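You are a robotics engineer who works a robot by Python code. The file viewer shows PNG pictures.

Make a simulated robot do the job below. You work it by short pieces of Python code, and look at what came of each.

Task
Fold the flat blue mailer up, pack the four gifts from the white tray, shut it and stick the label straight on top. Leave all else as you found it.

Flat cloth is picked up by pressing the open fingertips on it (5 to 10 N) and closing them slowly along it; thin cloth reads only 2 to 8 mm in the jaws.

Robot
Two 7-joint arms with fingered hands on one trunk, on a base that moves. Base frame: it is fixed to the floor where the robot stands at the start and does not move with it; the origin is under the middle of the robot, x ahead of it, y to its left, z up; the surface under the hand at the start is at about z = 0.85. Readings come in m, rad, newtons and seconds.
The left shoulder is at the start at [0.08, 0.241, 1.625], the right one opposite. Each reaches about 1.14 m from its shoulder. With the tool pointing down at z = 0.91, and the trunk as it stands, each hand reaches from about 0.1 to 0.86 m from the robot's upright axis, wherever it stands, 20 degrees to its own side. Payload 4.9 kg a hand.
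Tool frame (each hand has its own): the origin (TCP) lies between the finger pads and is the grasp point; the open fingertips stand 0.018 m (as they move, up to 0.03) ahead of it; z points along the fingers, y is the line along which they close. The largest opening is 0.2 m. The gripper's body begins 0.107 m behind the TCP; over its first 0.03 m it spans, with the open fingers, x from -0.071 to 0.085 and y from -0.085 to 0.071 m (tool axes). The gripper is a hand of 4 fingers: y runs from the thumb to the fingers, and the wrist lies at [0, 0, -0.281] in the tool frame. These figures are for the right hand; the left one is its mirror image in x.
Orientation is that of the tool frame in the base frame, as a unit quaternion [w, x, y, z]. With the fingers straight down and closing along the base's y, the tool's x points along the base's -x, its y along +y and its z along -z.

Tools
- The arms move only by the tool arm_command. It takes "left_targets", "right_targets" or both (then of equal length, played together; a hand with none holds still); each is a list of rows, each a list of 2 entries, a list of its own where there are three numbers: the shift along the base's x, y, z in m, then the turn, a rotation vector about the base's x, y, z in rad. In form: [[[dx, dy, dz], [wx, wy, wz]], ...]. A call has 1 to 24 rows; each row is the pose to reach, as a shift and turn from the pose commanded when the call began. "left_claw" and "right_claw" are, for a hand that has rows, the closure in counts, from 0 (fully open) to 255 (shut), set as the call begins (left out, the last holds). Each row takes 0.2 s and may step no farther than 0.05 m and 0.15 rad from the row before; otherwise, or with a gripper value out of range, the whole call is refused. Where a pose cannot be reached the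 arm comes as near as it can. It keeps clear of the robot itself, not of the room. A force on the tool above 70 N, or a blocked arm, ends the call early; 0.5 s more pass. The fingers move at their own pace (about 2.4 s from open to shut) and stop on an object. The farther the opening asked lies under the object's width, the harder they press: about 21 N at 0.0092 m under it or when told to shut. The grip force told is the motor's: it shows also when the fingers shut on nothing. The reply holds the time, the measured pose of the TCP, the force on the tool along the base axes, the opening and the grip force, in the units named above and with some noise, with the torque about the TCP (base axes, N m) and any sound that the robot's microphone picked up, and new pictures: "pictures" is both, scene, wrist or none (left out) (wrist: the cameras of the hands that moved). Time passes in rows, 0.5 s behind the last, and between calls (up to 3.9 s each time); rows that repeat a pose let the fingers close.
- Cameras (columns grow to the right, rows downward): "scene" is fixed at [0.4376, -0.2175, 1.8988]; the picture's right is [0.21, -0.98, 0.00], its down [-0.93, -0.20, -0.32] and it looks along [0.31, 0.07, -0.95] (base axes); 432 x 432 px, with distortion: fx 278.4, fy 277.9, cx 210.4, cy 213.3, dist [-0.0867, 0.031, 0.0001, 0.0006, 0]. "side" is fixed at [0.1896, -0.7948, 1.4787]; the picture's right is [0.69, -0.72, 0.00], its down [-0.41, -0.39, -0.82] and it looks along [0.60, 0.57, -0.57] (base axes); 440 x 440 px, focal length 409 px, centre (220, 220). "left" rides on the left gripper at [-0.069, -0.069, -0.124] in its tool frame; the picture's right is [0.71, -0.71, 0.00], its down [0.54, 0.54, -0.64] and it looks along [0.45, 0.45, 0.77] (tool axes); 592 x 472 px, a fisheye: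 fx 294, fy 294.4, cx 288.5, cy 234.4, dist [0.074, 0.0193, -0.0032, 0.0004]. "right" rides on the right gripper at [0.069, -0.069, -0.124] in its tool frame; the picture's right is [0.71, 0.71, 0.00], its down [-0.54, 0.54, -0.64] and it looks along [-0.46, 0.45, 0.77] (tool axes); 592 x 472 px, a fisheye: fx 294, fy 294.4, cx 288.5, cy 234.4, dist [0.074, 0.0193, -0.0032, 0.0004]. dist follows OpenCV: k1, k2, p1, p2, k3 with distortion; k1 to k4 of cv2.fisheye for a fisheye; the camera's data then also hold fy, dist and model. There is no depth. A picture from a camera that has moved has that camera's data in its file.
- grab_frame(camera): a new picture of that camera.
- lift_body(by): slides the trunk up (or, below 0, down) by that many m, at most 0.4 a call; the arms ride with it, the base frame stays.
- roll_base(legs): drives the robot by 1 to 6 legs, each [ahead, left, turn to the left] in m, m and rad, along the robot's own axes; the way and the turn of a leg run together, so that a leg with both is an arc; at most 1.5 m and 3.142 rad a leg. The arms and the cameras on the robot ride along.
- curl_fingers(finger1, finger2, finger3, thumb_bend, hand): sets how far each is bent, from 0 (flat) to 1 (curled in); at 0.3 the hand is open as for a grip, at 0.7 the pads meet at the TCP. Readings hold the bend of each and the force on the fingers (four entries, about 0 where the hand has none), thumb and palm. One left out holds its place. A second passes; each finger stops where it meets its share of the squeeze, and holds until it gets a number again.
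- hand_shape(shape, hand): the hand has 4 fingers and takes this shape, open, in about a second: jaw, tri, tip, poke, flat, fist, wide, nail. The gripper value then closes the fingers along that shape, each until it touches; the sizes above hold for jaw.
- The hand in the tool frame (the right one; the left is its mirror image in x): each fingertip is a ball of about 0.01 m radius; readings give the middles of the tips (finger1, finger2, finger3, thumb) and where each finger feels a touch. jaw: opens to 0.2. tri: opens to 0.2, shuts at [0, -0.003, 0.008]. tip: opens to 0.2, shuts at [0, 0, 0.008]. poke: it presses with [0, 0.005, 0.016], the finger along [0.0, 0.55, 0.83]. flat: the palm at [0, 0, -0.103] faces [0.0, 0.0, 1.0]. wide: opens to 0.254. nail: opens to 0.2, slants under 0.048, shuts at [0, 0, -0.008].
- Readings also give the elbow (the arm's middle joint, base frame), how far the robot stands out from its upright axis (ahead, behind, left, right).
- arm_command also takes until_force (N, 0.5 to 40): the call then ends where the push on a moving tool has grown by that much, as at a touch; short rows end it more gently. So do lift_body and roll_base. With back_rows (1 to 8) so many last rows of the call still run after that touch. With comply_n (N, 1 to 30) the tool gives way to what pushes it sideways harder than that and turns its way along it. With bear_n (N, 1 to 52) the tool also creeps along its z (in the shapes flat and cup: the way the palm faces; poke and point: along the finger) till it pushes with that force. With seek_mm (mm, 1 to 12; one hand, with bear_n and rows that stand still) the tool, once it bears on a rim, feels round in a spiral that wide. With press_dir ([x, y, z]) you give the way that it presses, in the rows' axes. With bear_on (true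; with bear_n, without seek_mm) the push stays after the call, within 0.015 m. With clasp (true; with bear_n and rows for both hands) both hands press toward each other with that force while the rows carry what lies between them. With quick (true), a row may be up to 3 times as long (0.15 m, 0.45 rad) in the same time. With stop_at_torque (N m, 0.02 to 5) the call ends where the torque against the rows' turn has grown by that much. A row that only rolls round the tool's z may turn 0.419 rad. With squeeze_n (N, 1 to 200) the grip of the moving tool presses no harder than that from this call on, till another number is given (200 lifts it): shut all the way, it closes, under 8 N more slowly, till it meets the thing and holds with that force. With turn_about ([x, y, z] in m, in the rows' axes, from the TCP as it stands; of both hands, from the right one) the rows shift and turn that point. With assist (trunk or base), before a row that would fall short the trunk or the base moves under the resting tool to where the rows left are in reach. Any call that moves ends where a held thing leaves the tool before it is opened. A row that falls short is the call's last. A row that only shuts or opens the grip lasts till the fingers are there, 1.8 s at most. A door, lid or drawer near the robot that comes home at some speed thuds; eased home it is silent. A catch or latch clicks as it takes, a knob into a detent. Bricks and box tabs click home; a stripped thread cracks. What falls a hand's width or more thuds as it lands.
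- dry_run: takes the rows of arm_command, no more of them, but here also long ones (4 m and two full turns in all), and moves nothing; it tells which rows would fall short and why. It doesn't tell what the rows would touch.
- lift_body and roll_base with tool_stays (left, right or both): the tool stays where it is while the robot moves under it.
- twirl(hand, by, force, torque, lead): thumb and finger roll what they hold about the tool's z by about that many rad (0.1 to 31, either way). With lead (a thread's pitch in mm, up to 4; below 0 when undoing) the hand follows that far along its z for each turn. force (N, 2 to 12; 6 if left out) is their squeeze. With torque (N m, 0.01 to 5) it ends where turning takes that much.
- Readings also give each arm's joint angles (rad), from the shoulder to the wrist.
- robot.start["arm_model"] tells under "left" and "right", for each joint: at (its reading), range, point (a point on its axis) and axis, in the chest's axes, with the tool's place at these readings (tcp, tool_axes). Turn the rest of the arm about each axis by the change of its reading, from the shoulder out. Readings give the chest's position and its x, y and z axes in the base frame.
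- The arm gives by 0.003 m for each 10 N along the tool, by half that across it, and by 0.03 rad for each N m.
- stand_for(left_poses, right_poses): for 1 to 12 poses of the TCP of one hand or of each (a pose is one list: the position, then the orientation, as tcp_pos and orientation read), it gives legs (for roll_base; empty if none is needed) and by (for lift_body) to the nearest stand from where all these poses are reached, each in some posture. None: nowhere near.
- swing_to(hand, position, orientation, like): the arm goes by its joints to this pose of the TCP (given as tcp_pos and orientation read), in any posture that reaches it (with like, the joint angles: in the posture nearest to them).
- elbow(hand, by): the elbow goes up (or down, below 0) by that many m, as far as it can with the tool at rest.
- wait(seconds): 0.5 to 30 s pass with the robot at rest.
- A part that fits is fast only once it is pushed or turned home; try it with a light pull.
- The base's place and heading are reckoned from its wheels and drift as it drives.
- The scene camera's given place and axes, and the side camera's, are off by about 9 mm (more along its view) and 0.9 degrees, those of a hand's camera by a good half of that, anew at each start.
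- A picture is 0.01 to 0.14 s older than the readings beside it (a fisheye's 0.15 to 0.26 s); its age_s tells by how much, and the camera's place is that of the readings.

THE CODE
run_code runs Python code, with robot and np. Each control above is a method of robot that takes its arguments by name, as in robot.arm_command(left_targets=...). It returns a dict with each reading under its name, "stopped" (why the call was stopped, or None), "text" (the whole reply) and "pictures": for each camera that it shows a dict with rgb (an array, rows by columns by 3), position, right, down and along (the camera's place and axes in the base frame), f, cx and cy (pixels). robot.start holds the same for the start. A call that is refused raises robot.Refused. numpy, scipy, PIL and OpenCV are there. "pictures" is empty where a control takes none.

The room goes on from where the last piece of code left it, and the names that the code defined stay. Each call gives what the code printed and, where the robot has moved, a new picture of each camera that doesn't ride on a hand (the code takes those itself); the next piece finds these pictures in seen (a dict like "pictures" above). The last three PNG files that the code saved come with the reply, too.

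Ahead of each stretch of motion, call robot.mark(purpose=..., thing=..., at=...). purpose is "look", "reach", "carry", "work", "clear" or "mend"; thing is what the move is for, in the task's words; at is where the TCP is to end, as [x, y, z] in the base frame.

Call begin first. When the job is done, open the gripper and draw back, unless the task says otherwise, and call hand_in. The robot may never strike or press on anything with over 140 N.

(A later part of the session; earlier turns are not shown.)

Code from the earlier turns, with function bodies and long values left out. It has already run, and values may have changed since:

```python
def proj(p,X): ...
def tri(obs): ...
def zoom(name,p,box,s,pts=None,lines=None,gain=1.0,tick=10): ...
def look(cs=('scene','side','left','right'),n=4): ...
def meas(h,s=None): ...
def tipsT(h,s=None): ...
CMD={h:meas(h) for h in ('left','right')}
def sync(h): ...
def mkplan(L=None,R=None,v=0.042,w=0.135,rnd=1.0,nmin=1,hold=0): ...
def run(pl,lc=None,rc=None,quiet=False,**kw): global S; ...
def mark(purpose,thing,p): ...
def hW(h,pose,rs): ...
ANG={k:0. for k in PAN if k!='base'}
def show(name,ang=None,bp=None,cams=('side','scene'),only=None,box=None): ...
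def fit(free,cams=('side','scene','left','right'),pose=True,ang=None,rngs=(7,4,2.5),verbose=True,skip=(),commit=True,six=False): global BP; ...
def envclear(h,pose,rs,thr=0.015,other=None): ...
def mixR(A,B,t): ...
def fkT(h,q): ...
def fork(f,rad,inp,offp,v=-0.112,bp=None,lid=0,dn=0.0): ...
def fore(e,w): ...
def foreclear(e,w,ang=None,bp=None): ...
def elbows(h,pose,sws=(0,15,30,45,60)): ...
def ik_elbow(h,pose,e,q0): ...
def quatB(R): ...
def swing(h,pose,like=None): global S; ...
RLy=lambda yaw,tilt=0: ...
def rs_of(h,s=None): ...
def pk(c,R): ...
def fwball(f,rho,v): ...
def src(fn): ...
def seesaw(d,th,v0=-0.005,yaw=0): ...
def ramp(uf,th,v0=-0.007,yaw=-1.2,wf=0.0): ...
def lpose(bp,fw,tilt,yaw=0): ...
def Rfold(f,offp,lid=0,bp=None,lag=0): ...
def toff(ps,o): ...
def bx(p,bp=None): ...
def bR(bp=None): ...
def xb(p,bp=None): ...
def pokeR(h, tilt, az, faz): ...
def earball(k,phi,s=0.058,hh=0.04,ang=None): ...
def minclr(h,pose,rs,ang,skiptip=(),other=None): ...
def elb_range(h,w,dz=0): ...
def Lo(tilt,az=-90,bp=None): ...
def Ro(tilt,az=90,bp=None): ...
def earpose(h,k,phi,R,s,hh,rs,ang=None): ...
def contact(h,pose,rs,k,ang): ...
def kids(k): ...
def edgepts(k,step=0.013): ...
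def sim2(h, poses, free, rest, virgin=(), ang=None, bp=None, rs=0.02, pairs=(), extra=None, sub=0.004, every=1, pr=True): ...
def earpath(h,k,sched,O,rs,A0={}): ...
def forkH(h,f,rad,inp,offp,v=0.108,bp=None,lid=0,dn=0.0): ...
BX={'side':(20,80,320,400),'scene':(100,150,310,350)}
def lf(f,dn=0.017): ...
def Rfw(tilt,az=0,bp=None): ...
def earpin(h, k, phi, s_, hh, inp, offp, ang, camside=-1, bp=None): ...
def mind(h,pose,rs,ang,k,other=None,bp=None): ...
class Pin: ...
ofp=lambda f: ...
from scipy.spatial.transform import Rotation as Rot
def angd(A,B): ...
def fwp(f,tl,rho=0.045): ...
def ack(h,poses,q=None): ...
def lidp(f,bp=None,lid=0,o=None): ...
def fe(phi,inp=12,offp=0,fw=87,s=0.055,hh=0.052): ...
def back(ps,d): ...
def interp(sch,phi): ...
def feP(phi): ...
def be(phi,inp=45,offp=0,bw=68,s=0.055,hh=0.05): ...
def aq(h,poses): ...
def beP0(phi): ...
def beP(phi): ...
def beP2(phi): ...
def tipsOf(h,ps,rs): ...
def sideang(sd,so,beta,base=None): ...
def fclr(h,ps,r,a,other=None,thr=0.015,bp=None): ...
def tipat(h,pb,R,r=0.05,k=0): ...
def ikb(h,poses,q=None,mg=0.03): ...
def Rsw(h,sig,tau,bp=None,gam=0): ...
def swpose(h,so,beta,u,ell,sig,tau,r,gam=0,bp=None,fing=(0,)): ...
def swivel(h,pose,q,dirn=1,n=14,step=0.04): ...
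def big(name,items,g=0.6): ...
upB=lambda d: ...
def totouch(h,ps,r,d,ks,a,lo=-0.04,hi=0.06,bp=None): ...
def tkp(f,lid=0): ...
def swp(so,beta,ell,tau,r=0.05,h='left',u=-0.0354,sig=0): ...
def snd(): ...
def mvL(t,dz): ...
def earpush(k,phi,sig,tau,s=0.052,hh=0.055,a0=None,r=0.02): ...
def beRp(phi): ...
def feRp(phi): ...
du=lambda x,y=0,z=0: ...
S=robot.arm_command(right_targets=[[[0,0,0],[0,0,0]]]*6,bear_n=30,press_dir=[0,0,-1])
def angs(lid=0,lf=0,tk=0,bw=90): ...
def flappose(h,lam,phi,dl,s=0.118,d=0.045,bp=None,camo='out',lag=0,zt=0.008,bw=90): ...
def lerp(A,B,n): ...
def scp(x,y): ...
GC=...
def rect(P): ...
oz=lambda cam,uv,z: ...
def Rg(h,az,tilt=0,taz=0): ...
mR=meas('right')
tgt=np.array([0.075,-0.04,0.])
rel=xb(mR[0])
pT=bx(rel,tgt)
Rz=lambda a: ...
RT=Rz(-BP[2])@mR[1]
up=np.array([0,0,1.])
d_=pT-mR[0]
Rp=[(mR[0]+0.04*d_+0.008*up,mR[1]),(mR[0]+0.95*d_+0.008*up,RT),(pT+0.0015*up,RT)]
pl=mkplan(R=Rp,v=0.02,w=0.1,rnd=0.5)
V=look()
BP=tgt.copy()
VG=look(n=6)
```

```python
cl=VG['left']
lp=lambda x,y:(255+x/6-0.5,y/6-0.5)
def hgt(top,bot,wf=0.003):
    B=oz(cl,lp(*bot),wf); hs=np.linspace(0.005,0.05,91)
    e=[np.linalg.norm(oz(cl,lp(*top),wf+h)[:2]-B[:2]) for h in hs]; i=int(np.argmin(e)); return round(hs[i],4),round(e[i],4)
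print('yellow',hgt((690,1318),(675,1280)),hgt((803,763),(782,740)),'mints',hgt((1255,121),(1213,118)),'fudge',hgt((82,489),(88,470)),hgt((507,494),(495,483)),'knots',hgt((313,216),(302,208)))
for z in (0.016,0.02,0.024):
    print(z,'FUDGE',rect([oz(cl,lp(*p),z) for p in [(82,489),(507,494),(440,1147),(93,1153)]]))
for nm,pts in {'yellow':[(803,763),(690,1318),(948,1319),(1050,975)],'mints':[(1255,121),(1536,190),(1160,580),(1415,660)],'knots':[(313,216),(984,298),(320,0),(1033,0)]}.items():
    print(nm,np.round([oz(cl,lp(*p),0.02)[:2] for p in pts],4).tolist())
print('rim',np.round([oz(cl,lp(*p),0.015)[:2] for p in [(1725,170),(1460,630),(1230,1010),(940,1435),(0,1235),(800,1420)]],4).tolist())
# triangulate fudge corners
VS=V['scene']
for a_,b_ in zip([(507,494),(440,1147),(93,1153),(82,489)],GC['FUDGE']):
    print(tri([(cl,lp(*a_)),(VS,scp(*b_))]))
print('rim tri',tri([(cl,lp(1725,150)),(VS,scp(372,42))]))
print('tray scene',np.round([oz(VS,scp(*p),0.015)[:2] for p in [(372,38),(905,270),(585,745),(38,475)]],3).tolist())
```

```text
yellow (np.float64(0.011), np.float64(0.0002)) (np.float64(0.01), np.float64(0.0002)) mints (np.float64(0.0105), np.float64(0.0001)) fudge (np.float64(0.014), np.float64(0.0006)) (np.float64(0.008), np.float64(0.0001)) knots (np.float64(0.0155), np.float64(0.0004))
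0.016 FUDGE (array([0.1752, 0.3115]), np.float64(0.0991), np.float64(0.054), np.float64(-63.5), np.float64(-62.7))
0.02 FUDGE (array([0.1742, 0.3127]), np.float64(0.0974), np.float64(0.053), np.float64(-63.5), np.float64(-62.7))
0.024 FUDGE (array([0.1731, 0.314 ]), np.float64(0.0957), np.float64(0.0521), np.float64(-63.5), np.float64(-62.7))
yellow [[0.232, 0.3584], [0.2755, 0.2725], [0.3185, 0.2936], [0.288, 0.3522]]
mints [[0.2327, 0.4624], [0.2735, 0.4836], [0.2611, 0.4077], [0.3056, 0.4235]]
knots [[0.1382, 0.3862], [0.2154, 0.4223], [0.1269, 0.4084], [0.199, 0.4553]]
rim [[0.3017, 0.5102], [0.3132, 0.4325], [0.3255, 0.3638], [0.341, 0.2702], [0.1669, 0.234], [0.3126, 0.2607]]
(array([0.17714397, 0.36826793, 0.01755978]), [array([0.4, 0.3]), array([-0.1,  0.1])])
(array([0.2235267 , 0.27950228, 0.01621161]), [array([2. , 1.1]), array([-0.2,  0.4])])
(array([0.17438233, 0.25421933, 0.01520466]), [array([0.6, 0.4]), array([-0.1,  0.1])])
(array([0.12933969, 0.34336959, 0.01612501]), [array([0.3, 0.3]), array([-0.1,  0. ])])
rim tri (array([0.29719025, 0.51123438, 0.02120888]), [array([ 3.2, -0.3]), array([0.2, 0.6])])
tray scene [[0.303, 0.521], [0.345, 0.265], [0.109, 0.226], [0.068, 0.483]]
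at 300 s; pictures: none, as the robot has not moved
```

```python
def claw(r): return int(round((0.11-r)*2550))
G={'FUDGE':dict(c=np.array([0.1755,0.3113]),L=0.099,W=0.054,az=-63.0)}
def gp(k,w,off=(0,0),az=None):
    g=G[k]; return (np.array([g['c'][0]+off[0],g['c'][1]+off[1],w]),Rg('left',g['az'] if az is None else az))
mR=meas('right'); Rv=Rsw('right',0,0)
fp=flappose('right',-4,0,62,camo='dn')
wait_R=(fp[0]-0.075*fp[1][:,2]+np.array([-0.01,-0.045,-0.02]),fp[1])
c0=CMD['right']
Rp=[(c0[0]+np.array([0,0,0.002]),c0[1]),(c0[0]+np.array([0,0,0.10]),c0[1]),(np.array([0.065,-0.25,0.19]),mixR(c0[1],fp[1],0.4)),wait_R]
pl=mkplan(R=Rp[1:],v=0.035,w=0.13)
pr=[c0,c0]+pl['right']
Q,E,el=aq('right',pr)
for p,q,e,l in zip(pr,Q,E,el): print(np.round(p[0],3),np.round(q,2),round(e,4),np.round(l,2),fclr('right',p,0.036,ANG),envclear('right',p,[0.036]*4))
print(len(pr))
```

```text
[ 0.073 -0.167  0.017] [ 0.59  1.43 -2.15  1.68  1.34 -1.02  0.42] 0.0001 [-0.08 -0.48  0.52] {'f1:base': -6, 'f1:fw': 12, 'f1:feR': 13, 'f1:siR': 8, 'f1:table': -3, 'f2:base': -6, 'f2:beR': 13, 'f2:siR': 9, 'f2:table': -3, 'f3:base': 9, 'f3:beR': 11, 'f3:soR': 7, 'f3:table': -3, 'th:base': 9, 'th:feR': 11, 'th:soR': 8, 'th:table': -3} {'table': (-3, 'f3 tip')}
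[ 0.073 -0.167  0.017] [ 0.59  1.43 -2.15  1.68  1.34 -1.02  0.42] 0.0001 [-0.08 -0.48  0.52] {'f1:base': -6, 'f1:fw': 12, 'f1:feR': 13, 'f1:siR': 8, 'f1:table': -3, 'f2:base': -6, 'f2:beR': 13, 'f2:siR': 9, 'f2:table': -3, 'f3:base': 9, 'f3:beR': 11, 'f3:soR': 7, 'f3:table': -3, 'th:base': 9, 'th:feR': 11, 'th:soR': 8, 'th:table': -3} {'table': (-3, 'f3 tip')}
[ 0.073 -0.167  0.051] [ 0.6   1.48 -2.12  1.73  1.38 -1.05  0.43] 0.0 [-0.08 -0.49  0.55] {'f1:feR': 13, 'f1:siR': 8, 'f2:beR': 13, 'f2:siR': 9, 'f3:beR': 11, 'f3:soR': 7, 'th:feR': 11, 'th:soR': 8} {}
[ 0.073 -0.167  0.084] [ 0.62  1.53 -2.09  1.78  1.41 -1.08  0.44] 0.0 [-0.08 -0.49  0.57] {'f1:feR': 13, 'f1:ssR': 9, 'f1:siR': 8, 'f2:beR': 13, 'f2:ssR': 9, 'f2:siR': 9, 'f3:beR': 11, 'f3:soR': 7, 'f3:ssR': 8, 'th:feR': 11, 'th:soR': 8, 'th:ssR': 8} {}
[ 0.073 -0.171  0.112] [ 0.65  1.57 -2.06  1.83  1.44 -1.09  0.4 ] 0.0 [-0.09 -0.5   0.59] {'f1:ssR': 14, 'f1:siR': 14} {}
[ 0.072 -0.183  0.131] [ 0.7   1.6  -2.05  1.87  1.44 -1.07  0.31] 0.0 [-0.1  -0.52  0.6 ] {} {}
[ 0.07  -0.199  0.145] [ 0.76  1.62 -2.04  1.92  1.45 -1.03  0.16] 0.0001 [-0.12 -0.54  0.61] {} {}
[ 0.069 -0.215  0.159] [ 0.83  1.64 -2.03  1.95  1.46 -1.    0.01] 0.0 [-0.14 -0.57  0.62] {} {}
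[ 0.067 -0.231  0.173] [ 0.89  1.66 -2.01  1.97  1.49 -0.97 -0.16] 0.0 [-0.15 -0.59  0.63] {} {}
[ 0.068 -0.245  0.186] [ 0.94  1.67 -1.99  1.98  1.54 -0.95 -0.35] 0.0 [-0.17 -0.6   0.63] {} {}
[ 0.076 -0.254  0.196] [ 0.98  1.66 -1.96  1.96  1.59 -0.94 -0.55] 0.0 [-0.18 -0.61  0.63] {} {}
[ 0.088 -0.259  0.205] [ 1.    1.65 -1.94  1.92  1.65 -0.94 -0.75] 0.0 [-0.19 -0.62  0.63] {} {}
[ 0.1   -0.264  0.213] [ 1.02  1.62 -1.9   1.87  1.72 -0.96 -0.95] 0.0 [-0.2  -0.62  0.62] {} {}
[ 0.113 -0.269  0.221] [ 1.02  1.6  -1.87  1.82  1.78 -1.   -1.15] 0.0 [-0.2  -0.63  0.61] {} {}
[ 0.126 -0.274  0.229] [ 1.02  1.57 -1.83  1.76  1.83 -1.04 -1.34] 0.0 [-0.2  -0.63  0.6 ] {} {}
[ 0.138 -0.279  0.237] [ 1.02  1.54 -1.8   1.69  1.89 -1.1  -1.53] 0.0 [-0.2  -0.62  0.58] {} {}
[ 0.151 -0.284  0.245] [ 1.    1.52 -1.76  1.61  1.93 -1.16 -1.7 ] 0.0 [-0.19 -0.62  0.58] {} {}
[ 0.163 -0.289  0.253] [ 0.98  1.5  -1.72  1.53  1.97 -1.22 -1.88] 0.0 [-0.18 -0.61  0.57] {} {}
18
at 300 s; pictures: none, as the robot has not moved
```

```python
pr=[(c0[0]+np.array([0,0,0.001]),c0[1]),(c0[0]+np.array([0,0,0.006]),c0[1])]+pl['right']
plL=mkplan(L=[gp('FUDGE',0.07),gp('FUDGE',0.04)],nmin=len(pr))['left']
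print(len(plL),len(pr))
mark('reach','FUDGE gift',gp('FUDGE',0.04)[0])
run({'left':plL,'right':pr},lc=claw(0.062),rc=188)
snd()
V=look(n=2)
cl2=V['left']
zoom('a.png',cl2,(100,40,500,380),3.5)
print(np.round(tipsT('left'),4))
```

```text
18 18
L p [0.174  0.3149 0.0379] z [-0.  0. -1.] F [ 0.5 -0.9  0.6] w 0.1034 g 0.0 ff [0.0, 0.0, 0.0, 0.1, 0.0, 0.1] q [0.85, 1.22, -1.79, 1.38, 1.24, -1.3, -1.29]
R p [ 0.1634 -0.2891  0.2517] z [-0.06  0.47 -0.88] F [ 0.3 -0.3  0.4] w 0.0523 g 0.0 ff [0.1, 0.1, 0.1, 0.0, 0.0, 0.0] q [0.99, 1.49, -1.71, 1.56, 1.96, -1.23, -1.86]
t 304.4 stopped: None ["left joints allow a turn about the tool's z of: [1.745, -4.712]", "right joints allow a turn about the tool's z of: [5.411, -1.222]"]
SOUND: []
[[0.1154 0.3341 0.03  ]
 [0.1549 0.2572 0.03  ]
 [0.2326 0.2955 0.0296]
 [0.193  0.3726 0.03  ]]
at 304 s; pictures: scene, side, a.png
```

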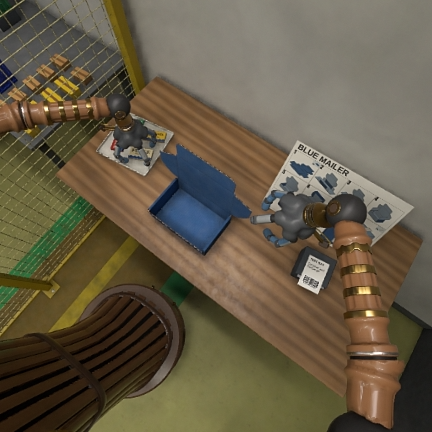

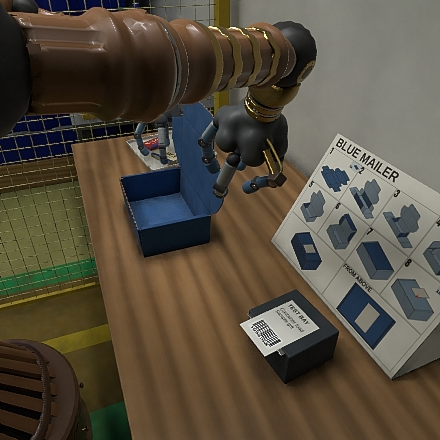

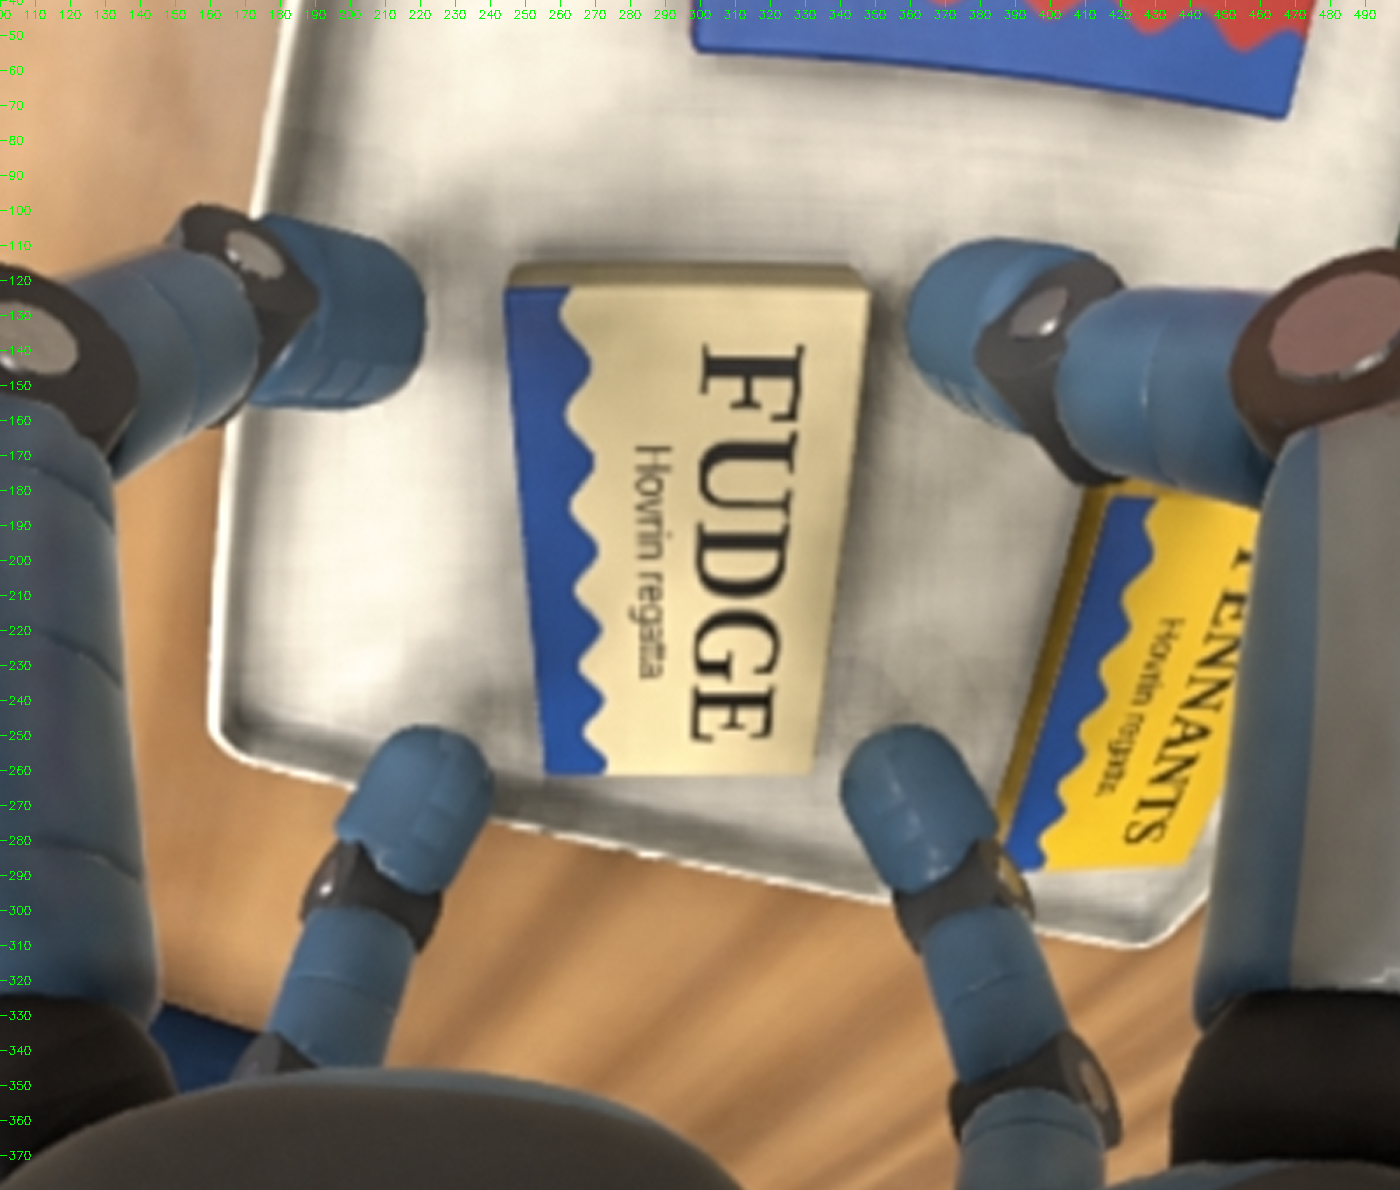

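```python
sync('left')
A1=[(82,489),(507,494),(440,1147),(93,1153)]; A2=[(244.3,122.3),(348.8,122.8),(332,261),(256,261)]
A2=[(x-0.5,y-0.5) for x,y in A2]
P=[tri([(cl,lp(*a_)),(cl2,b_)])[0] for a_,b_ in zip(A1,A2)]
print(np.round(P,4), rect(P))
print(rect([oz(cl2,b_,0.016) for b_ in A2]))
print('bottom',tri([(cl,lp(88,470)),(cl2,(246,114.8))])[0],tri([(cl,lp(495,483)),(cl2,(342,115.3))])[0])
tp=tipsT('left'); print(np.round([proj(cl2,t) for t in tp],1).tolist())
```

```text
[[0.1287 0.3447 0.0238]
 [0.1731 0.3691 0.0304]
 [0.2172 0.2833 0.0244]
 [0.1715 0.2587 0.023 ]] (array([0.1726, 0.314 ]), np.float64(0.0963), np.float64(0.0513), np.float64(-63.2), np.float64(-61.4))
(array([0.1756, 0.3092]), np.float64(0.1002), np.float64(0.0546), np.float64(-63.6), np.float64(-63.3))
bottom [0.12857191 0.34608128 0.01682401] [0.17333796 0.36853072 0.01807556]
[[[208.5, 133.6]], [[230.7, 261.2]], [[361.7, 261.5]], [[385.5, 135.4]]]
at 304 s; pictures: none, as the robot has not moved
```

```python
G['FUDGE'].update(c=np.array([0.1754,0.311]),az=-63.3)
pl=mkplan(L=[gp('FUDGE',0.030),gp('FUDGE',0.016)],v=0.004,rnd=0.3)
mark('reach','FUDGE gift',gp('FUDGE',0.022)[0])
run(pl,until_force=2.5)
print(np.round(tipsT('left'),4), np.round(CMD['left'][0],4))
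```

```text
L p [0.1766 0.3119 0.0246] z [-0.  0. -1.] F [-0.2 -0.7  1.3] w 0.1038 g 0.0 ff [0.1, 0.6, 0.0, 0.0, 0.0, 0.1] q [0.84, 1.2, -1.79, 1.36, 1.23, -1.29, -1.3]
t 306.1 stopped: stopped in row 6 (left hand): the force on the tool changed by as much as was asked; the commanded pose now lies on the row's line, as far along as the tool got ["left joints allow a turn about the tool's z of: [1.745, -4.712]", "stopped in row 6 (left hand): the force on the tool changed by as much as was asked; the commanded pose now lies on the row's line, as far along as the tool got"]
[[0.1179 0.331  0.0166]
 [0.1568 0.2525 0.0167]
 [0.2354 0.2928 0.0165]
 [0.1955 0.3695 0.0166]] [0.1766 0.3119 0.0246]
at 306 s; pictures: scene, side
```

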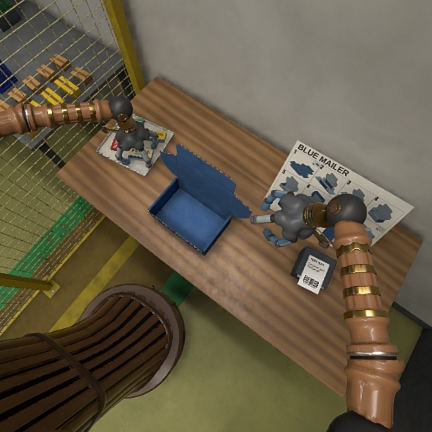

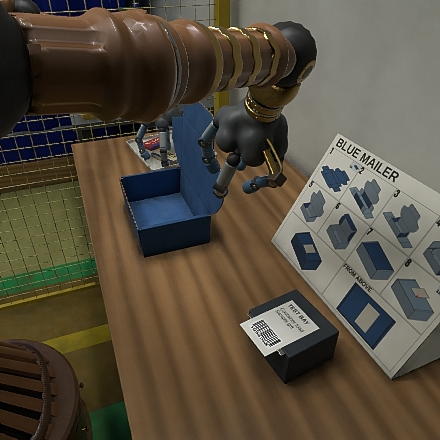

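```python
c=CMD['left']; p=(c[0]+np.array([0,0,-0.001]),c[1])
mark('reach','FUDGE gift',p[0])
run({'left':[p]*5},lc=255,squeeze_n=9)
print(np.round(tipsT('left'),4))
V=look(n=2)
zoom('a.png',V['left'],(100,40,500,380),3)
```

```text
L p [0.1763 0.3117 0.0241] z [-0.  0. -1.] F [ 0.5 -0.2  1.7] w 0.0803 g 8.9 ff [3.4, 3.3, 3.0, 0.0, 3.5, 0.0] q [0.84, 1.2, -1.79, 1.36, 1.23, -1.29, -1.3]
t 307.5 stopped: None ["left joints allow a turn about the tool's z of: [1.745, -4.712]"]
[[0.1294 0.3265 0.0154]
 [0.1585 0.2645 0.0161]
 [0.2234 0.2973 0.0157]
 [0.1917 0.3583 0.0159]]
at 307 s; pictures: scene, side, a.png
```

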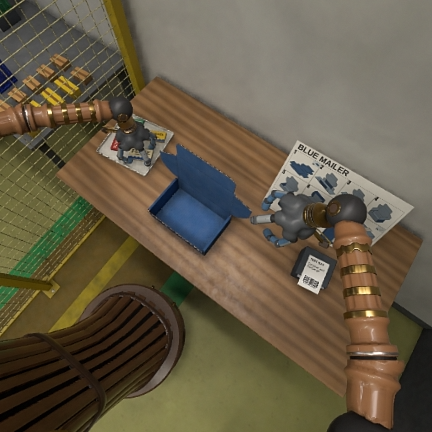

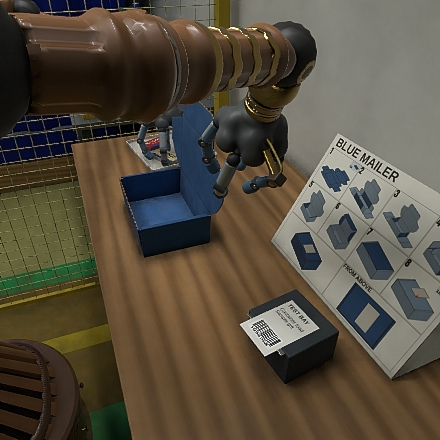

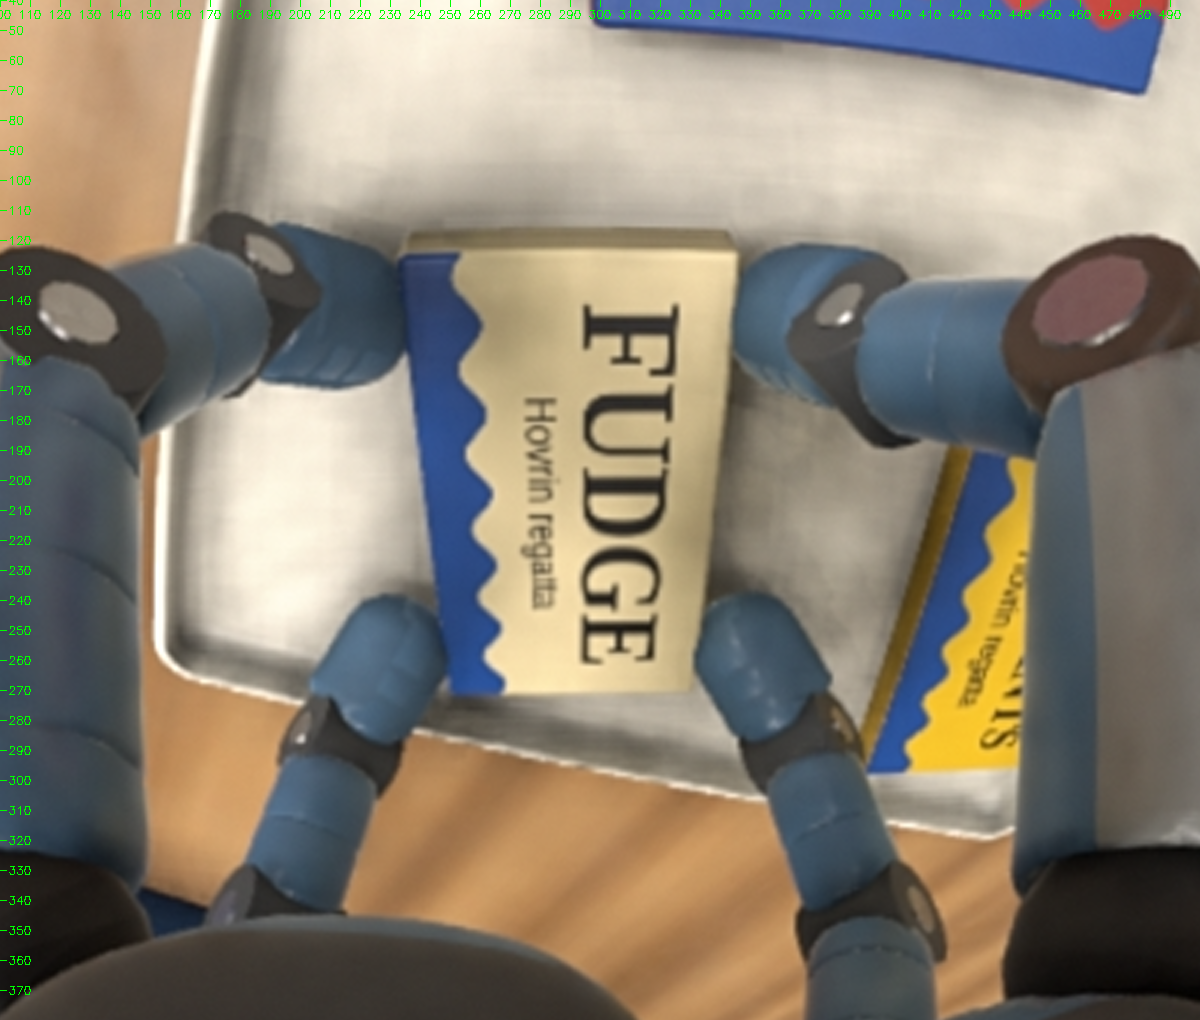

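```python
V=look()
r=fit(['lid'],cams=('side','scene','right'))
print(rs_of('left'))
def inbox(vb,w,ub=0.0): return (bx([ub,vb,w]),Rsw('left',0,0))
for vb in (-0.05,-0.045,0.045):
    for r_ in (0.05,0.056): print(vb,r_,fclr('left',inbox(vb,0.023),r_,ANG,thr=0.02))
c=CMD['left']
def carry(c,vb,wend,az0):
    return [(c[0]+np.array([0,0,0.045]),c[1]),(np.array([0.075,0.235,0.125]),Rg('left',az0*0.45)),(bx([-0.012,0.14,0.138]),Rg('left',0)),(bx([-0.004,vb+0.012,0.128]),Rsw('left',0,0)),inbox(vb,0.085),inbox(vb,wend)]
pl=mkplan(L=carry(c,-0.046,0.036,-63),v=0.04,w=0.13)
Q,E,el=aq('left',pl['left'])
oth=('right',meas('right'),rs_of('right'))
for p,q,e,l in zip(pl['left'],Q,E,el): print(np.round(p[0],3),np.round(q,2),round(e,4),np.round(l,2),fclr('left',p,0.05,ANG,thr=0.025))
Wr=hW('right',meas('right'),rs_of('right'))
def hh(Wa,Wb): 
    D=np.linalg.norm(Wa[:,None,:3]-Wb[None,:,:3],axis=2)-Wa[:,None,3]-Wb[None,:,3]; return round(float(D.min()),3)
print([hh(hW('left',p,[0.05]*4),Wr) for p in pl['left']])
```

```text
BP [ 0.0755 -0.0429  0.2785] {'lid': (-5.1, 59)} n [419, 424, 362] med 1.30
[np.float64(0.04920497942281858), np.float64(0.05044373102775012), np.float64(0.04921016155226479), np.float64(0.049)]
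-0.05 0.05 {'f1:base': 0, 'f1:fw': 12, 'f1:feR': 8, 'f1:soR': 11, 'f1:ssR': 5, 'f1:siR': 3, 'f1:table': 3, 'f2:base': 0, 'f2:bw': 12, 'f2:lid': 14, 'f2:beR': 8, 'f2:lfR': 18, 'f2:soR': 11, 'f2:ssR': 5, 'f2:siR': 3, 'f2:table': 3, 'f3:base': 0, 'f3:bw': 12, 'f3:lid': 14, 'f3:table': 3, 'th:base': 0, 'th:fw': 12, 'th:table': 3, 'body:lid': 17}
-0.05 0.056 {'f1:base': 0, 'f1:fw': 11, 'f1:feR': 6, 'f1:soR': 10, 'f1:ssR': 3, 'f1:siR': 2, 'f1:table': 3, 'f2:base': 0, 'f2:bw': 11, 'f2:lid': 12, 'f2:beR': 6, 'f2:lfR': 16, 'f2:soR': 10, 'f2:ssR': 3, 'f2:siR': 2, 'f2:table': 3, 'f3:base': 0, 'f3:bw': 11, 'f3:lid': 12, 'f3:table': 3, 'th:base': 0, 'th:fw': 11, 'th:table': 3, 'body:lid': 17}
-0.045 0.05 {'f1:base': 0, 'f1:fw': 12, 'f1:feR': 13, 'f1:soR': 16, 'f1:ssR': 9, 'f1:siR': 8, 'f1:table': 3, 'f2:base': 0, 'f2:bw': 12, 'f2:lid': 14, 'f2:beR': 13, 'f2:soR': 16, 'f2:ssR': 9, 'f2:siR': 8, 'f2:table': 3, 'f3:base': 0, 'f3:bw': 12, 'f3:lid': 14, 'f3:table': 3, 'th:base': 0, 'th:fw': 12, 'th:table': 3, 'body:lid': 17}
-0.045 0.056 {'f1:base': 0, 'f1:fw': 11, 'f1:feR': 11, 'f1:soR': 15, 'f1:ssR': 8, 'f1:siR': 7, 'f1:table': 3, 'f2:base': 0, 'f2:bw': 11, 'f2:lid': 12, 'f2:beR': 11, 'f2:lfR': 18, 'f2:soR': 15, 'f2:ssR': 8, 'f2:siR': 7, 'f2:table': 3, 'f3:base': 0, 'f3:bw': 11, 'f3:lid': 12, 'f3:table': 3, 'th:base': 0, 'th:fw': 11, 'th:table': 3, 'body:lid': 17}
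0.045 0.05 {'f1:base': 0, 'f1:fw': 12, 'f1:table': 3, 'f2:base': 0, 'f2:bw': 12, 'f2:lid': 14, 'f2:table': 3, 'f3:base': 0, 'f3:bw': 12, 'f3:lid': 14, 'f3:beL': 13, 'f3:soL': 16, 'f3:ssL': 9, 'f3:siL': 8, 'f3:table': 3, 'th:base': 0, 'th:fw': 12, 'th:feL': 13, 'th:soL': 16, 'th:ssL': 9, 'th:siL': 8, 'th:table': 3, 'body:lid': 17}
0.045 0.056 {'f1:base': 0, 'f1:fw': 11, 'f1:table': 3, 'f2:base': 0, 'f2:bw': 11, 'f2:lid': 12, 'f2:table': 3, 'f3:base': 0, 'f3:bw': 11, 'f3:lid': 12, 'f3:beL': 11, 'f3:lfL': 18, 'f3:soL': 15, 'f3:ssL': 8, 'f3:siL': 7, 'f3:table': 3, 'th:base': 0, 'th:fw': 11, 'th:feL': 11, 'th:soL': 15, 'th:ssL': 8, 'th:siL': 7, 'th:table': 3, 'body:lid': 17}
[0.172 0.309 0.056] [ 0.84  1.23 -1.76  1.39  1.25 -1.33 -1.26] 0.0 [-0.18  0.5   0.45] {}
[0.159 0.298 0.078] [ 0.87  1.24 -1.75  1.48  1.25 -1.37 -1.13] 0.0001 [-0.18  0.51  0.45] {}
[0.139 0.283 0.09 ] [ 0.9   1.24 -1.75  1.57  1.23 -1.4  -0.94] 0.0 [-0.19  0.52  0.45] {}
[0.118 0.267 0.101] [ 0.92  1.23 -1.75  1.66  1.21 -1.44 -0.76] 0.0 [-0.2   0.52  0.45] {}
[0.097 0.252 0.113] [ 0.94  1.22 -1.74  1.74  1.2  -1.47 -0.58] 0.0 [-0.21  0.53  0.45] {}
[0.081 0.231 0.122] [ 0.94  1.21 -1.73  1.81  1.18 -1.51 -0.39] 0.0 [-0.21  0.53  0.44] {}
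[0.072 0.202 0.128] [ 0.9   1.19 -1.71  1.84  1.17 -1.55 -0.21] 0.0 [-0.2   0.52  0.44] {}
[0.069 0.167 0.131] [ 0.85  1.17 -1.68  1.85  1.15 -1.58 -0.03] 0.0 [-0.18  0.5   0.43] {}
[0.066 0.132 0.135] [ 0.79  1.14 -1.66  1.85  1.14 -1.61  0.14] 0.0 [-0.17  0.47  0.42] {}
[0.064 0.097 0.136] [ 0.72  1.12 -1.63  1.84  1.12 -1.63  0.28] 0.0001 [-0.15  0.45  0.41] {}
[0.065 0.059 0.136] [ 0.64  1.11 -1.61  1.81  1.11 -1.64  0.36] 0.0 [-0.14  0.42  0.41] {}
[0.067 0.021 0.134] [ 0.55  1.11 -1.59  1.76  1.11 -1.64  0.41] 0.0 [-0.12  0.39  0.41] {}
[ 0.069 -0.017  0.131] [ 0.46  1.1  -1.57  1.71  1.11 -1.63  0.44] 0.0 [-0.11  0.36  0.41] {}
[ 0.071 -0.053  0.127] [ 0.38  1.1  -1.56  1.65  1.1  -1.62  0.46] 0.0 [-0.1   0.33  0.4 ] {}
[ 0.073 -0.078  0.108] [ 0.32  1.09 -1.56  1.59  1.09 -1.59  0.47] 0.0 [-0.09  0.3   0.4 ] {'f2:lid': 22, 'f3:lid': 22}
[ 0.075 -0.087  0.074] [ 0.29  1.06 -1.58  1.52  1.06 -1.54  0.45] 0.0 [-0.1   0.29  0.39] {'f1:ssR': 23, 'f1:siR': 23, 'f2:lid': 17, 'f2:lfR': 23, 'f2:ssR': 23, 'f2:siR': 23, 'f3:lid': 17, 'body:lid': 23}
[ 0.076 -0.089  0.036] [ 0.27  1.02 -1.6   1.46  1.03 -1.49  0.42] 0.0 [-0.1   0.28  0.37] {'f1:base': 13, 'f1:fw': 13, 'f1:feR': 13, 'f1:soR': 16, 'f1:ssR': 8, 'f1:siR': 8, 'f1:table': 16, 'f2:base': 13, 'f2:bw': 13, 'f2:lid': 13, 'f2:beR': 13, 'f2:lfR': 19, 'f2:soR': 16, 'f2:ssR': 8, 'f2:siR': 8, 'f2:table': 16, 'f3:base': 13, 'f3:bw': 13, 'f3:lid': 13, 'f3:table': 16, 'th:base': 13, 'th:fw': 13, 'th:table': 16, 'body:lid': 19}
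[0.495, 0.478, 0.459, 0.441, 0.424, 0.405, 0.378, 0.348, 0.318, 0.287, 0.251, 0.213, 0.176, 0.141, 0.118, 0.115, 0.119]
at 307 s; pictures: none, as the robot has not moved
```

```python
BP=np.array([0.076,-0.0415,0.2]); ANG['lid']=-5
pl=mkplan(L=carry(CMD['left'],-0.044,0.034,-63),v=0.04,w=0.13)
mark('carry','FUDGE gift',inbox(-0.044,0.022)[0])
run(pl); snd()
V=look(n=2)
show('a.png',ANG,BP,['left','scene'],box={'scene': (100, 130, 310, 330)})
print(np.round(xb(meas('left')[0]),4), S.get('left',{}).keys() if isinstance(S.get('left'),dict) else list(S.keys()))
```

```text
L p [ 0.0741 -0.0878  0.0351] z [ 0. -0. -1.] F [-0.7 -0.2  0. ] w 0.0801 g 8.7 ff [10.3, 8.7, 8.8, 0.0, 10.1, 0.1] q [0.3, 1.0, -1.6, 1.5, 1.0, -1.5, 0.43]
t 312.0 stopped: None ["left joints allow a turn about the tool's z of: [3.491, -2.967]"]
SOUND: []
[-0.0021 -0.0463  0.0351] ['stopped', 'text', 't', 'left_tcp_pos', 'left_orientation', 'left_force', 'left_moment', 'left_grip_width', 'left_gripper_force', 'left_shape', 'left_bend', 'left_finger forces', 'left_fingertips', 'left_touch', 'left_joint angles', 'left_elbow', 'right_tcp_pos', 'right_orientation', 'right_force', 'right_moment', 'right_grip_width', 'right_gripper_force', 'right_shape', 'right_bend', 'right_finger forces', 'right_fingertips', 'right_joint angles', 'right_elbow', "left joints allow a turn about the tool's z of", 'trunk travel left (down, up)', 'robot x, y, heading', 'stands out', 'chest position', 'chest axes', 'pictures']
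at 312 s; pictures: scene, side, a.png
```

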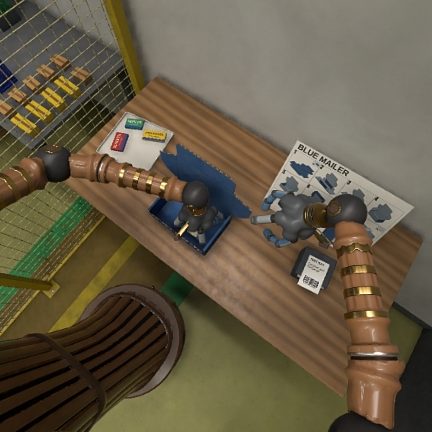

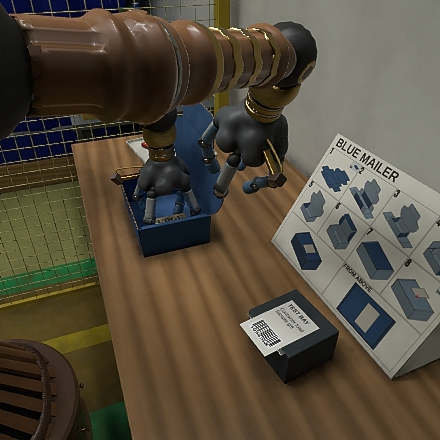

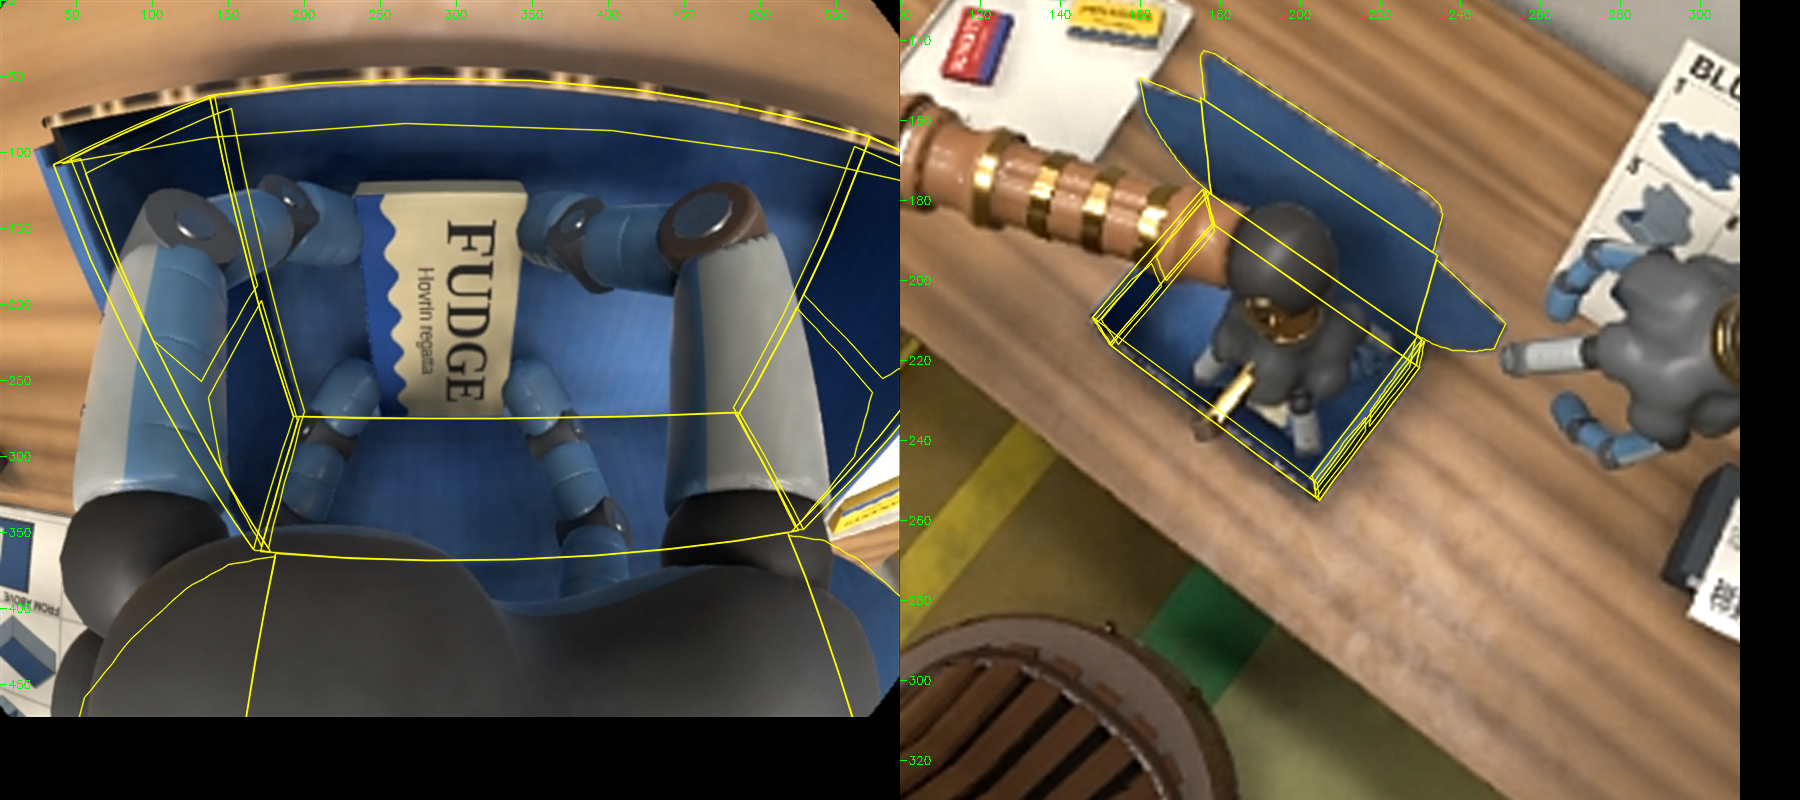

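```python
c=CMD['left']
pl=mkplan(L=[(c[0]+np.array([0.002,0.001,-0.018]),c[1])],v=0.0045)
mark('carry','FUDGE gift',inbox(-0.045,0.022)[0])
run(pl,until_force=2)
print(np.round(xb(meas('left')[0]),4),np.round(tipsT('left')[:,2],4))
k1,k2=oz(cl2,(297.7,54),0.016),oz(cl2,(467,73.3),0.016)
k3,k4=oz(cl,lp(313,216),0.016),oz(cl,lp(984,298),0.016)
print(k1,k2,k3,k4,np.degrees(np.arctan2(*(k2-k1)[[1,0]])),np.linalg.norm(k2-k1))
print(rect([oz(VS,scp(*p),0.016) for p in GC['KNOTS']]),rect([oz(VS,scp(*p),0.016) for p in GC['FUDGE']]))
```

```text
L p [ 0.0759 -0.0841  0.0232] z [ 0. -0. -1.] F [-0.3  0.6 -0.4] w 0.0802 g 9.0 ff [10.7, 8.9, 9.0, 0.0, 10.5, 0.0] q [0.29, 1.0, -1.62, 1.48, 1.0, -1.48, 0.43]
t 313.5 stopped: stopped in row 5 (left hand): the force on the tool changed by as much as was asked; the commanded pose now lies on the row's line, as far along as the tool got ["left joints allow a turn about the tool's z of: [3.491, -2.967]", "stopped in row 5 (left hand): the force on the tool changed by as much as was asked; the commanded pose now lies on the row's line, as far along as the tool got"]
[-0.0002 -0.0426  0.0232] [0.0164 0.016  0.016  0.0157]
[0.13849595 0.38445929 0.016     ] [0.21773466 0.4219672  0.016     ] [0.13861874 0.38626163 0.016     ] [0.21714745 0.42292361 0.016     ] 25.330693979186474 0.08766764294183944
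(array([0.1671, 0.4298]), np.float64(0.0893), np.float64(0.0572), np.float64(26.2), np.float64(24.2)) (array([0.1771, 0.3117]), np.float64(0.1007), np.float64(0.0562), np.float64(-62.5), np.float64(-62.2))
at 314 s; pictures: scene, side
```

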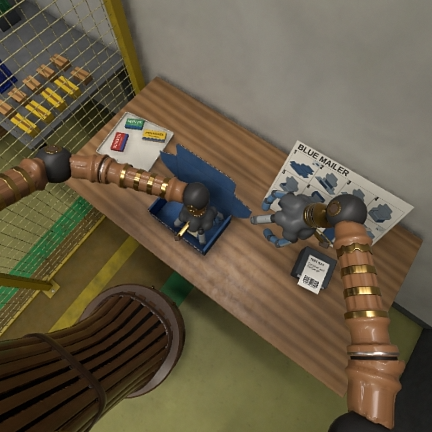

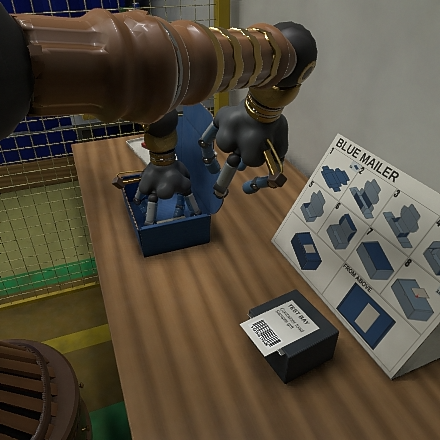

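```python
G['KNOTS']=dict(c=np.array([0.166,0.4293]),L=0.088,W=0.056,az=25.2)
def outof(c,goal,via_az):
    b=xb(c[0]); R0=Rsw('left',0,0)
    return [(bx([b[0],b[1]+0.002,0.085]),R0),(bx([-0.004,b[1]+0.014,0.128]),R0),(bx([-0.012,0.14,0.14]),Rg('left',via_az*0.1)),(np.array([0.08,0.26,0.13]),Rg('left',via_az*0.55)),(goal[0]+np.array([-0.004,-0.006,0.05]),goal[1]),goal]
c=CMD['left']
pl=mkplan(L=outof(c,gp('KNOTS',0.04),25),v=0.042,w=0.13)
pl['left']=[c,c]+pl['left']
Q,E,el=aq('left',pl['left'])
print(len(Q),max(E),np.round(np.max(el,0),3),np.round(Q[-1],2))
print([min([99]+list(fclr('left',p,0.06,ANG,thr=0.025).values())) for p in pl['left']])
mark('reach','KNOTS gift',gp('KNOTS',0.04)[0])
run(pl,lc=claw(0.060)); snd()
V=look(n=2); cl3=V['left']
zoom('a.png',cl3,(80,20,520,380),3)
print(np.round(tipsT('left'),4), np.round(CMD['left'][0]-meas('left')[0],4))
```

```text
19 9.483724468204652e-05 [-0.096  0.539  0.419] [ 0.98  1.09 -1.6   1.28  1.12 -1.41 -0.03]
[0, 0, 13, 18, 22, 24, 99, 99, 99, 22, 15, 18, 99, 99, 99, 99, 99, 99, 20]
L p [0.1656 0.4265 0.0402] z [-0.  0. -1.] F [-0.7  0.5  0.1] w 0.0984 g 0.0 ff [0.0, 0.1, 0.0, 0.0, 0.1, 0.0] q [1.0, 1.09, -1.59, 1.31, 1.1, -1.43, -0.01]
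t 319.3 stopped: None ["left joints allow a turn about the tool's z of: [2.967, -3.316]"]
SOUND: []
[[0.1446 0.3713 0.0318]
 [0.2226 0.4064 0.033 ]
 [0.1861 0.483  0.0311]
 [0.111  0.4469 0.0324]] [ 0.0004  0.0028 -0.0002]
at 319 s; pictures: scene, side, a.png
```

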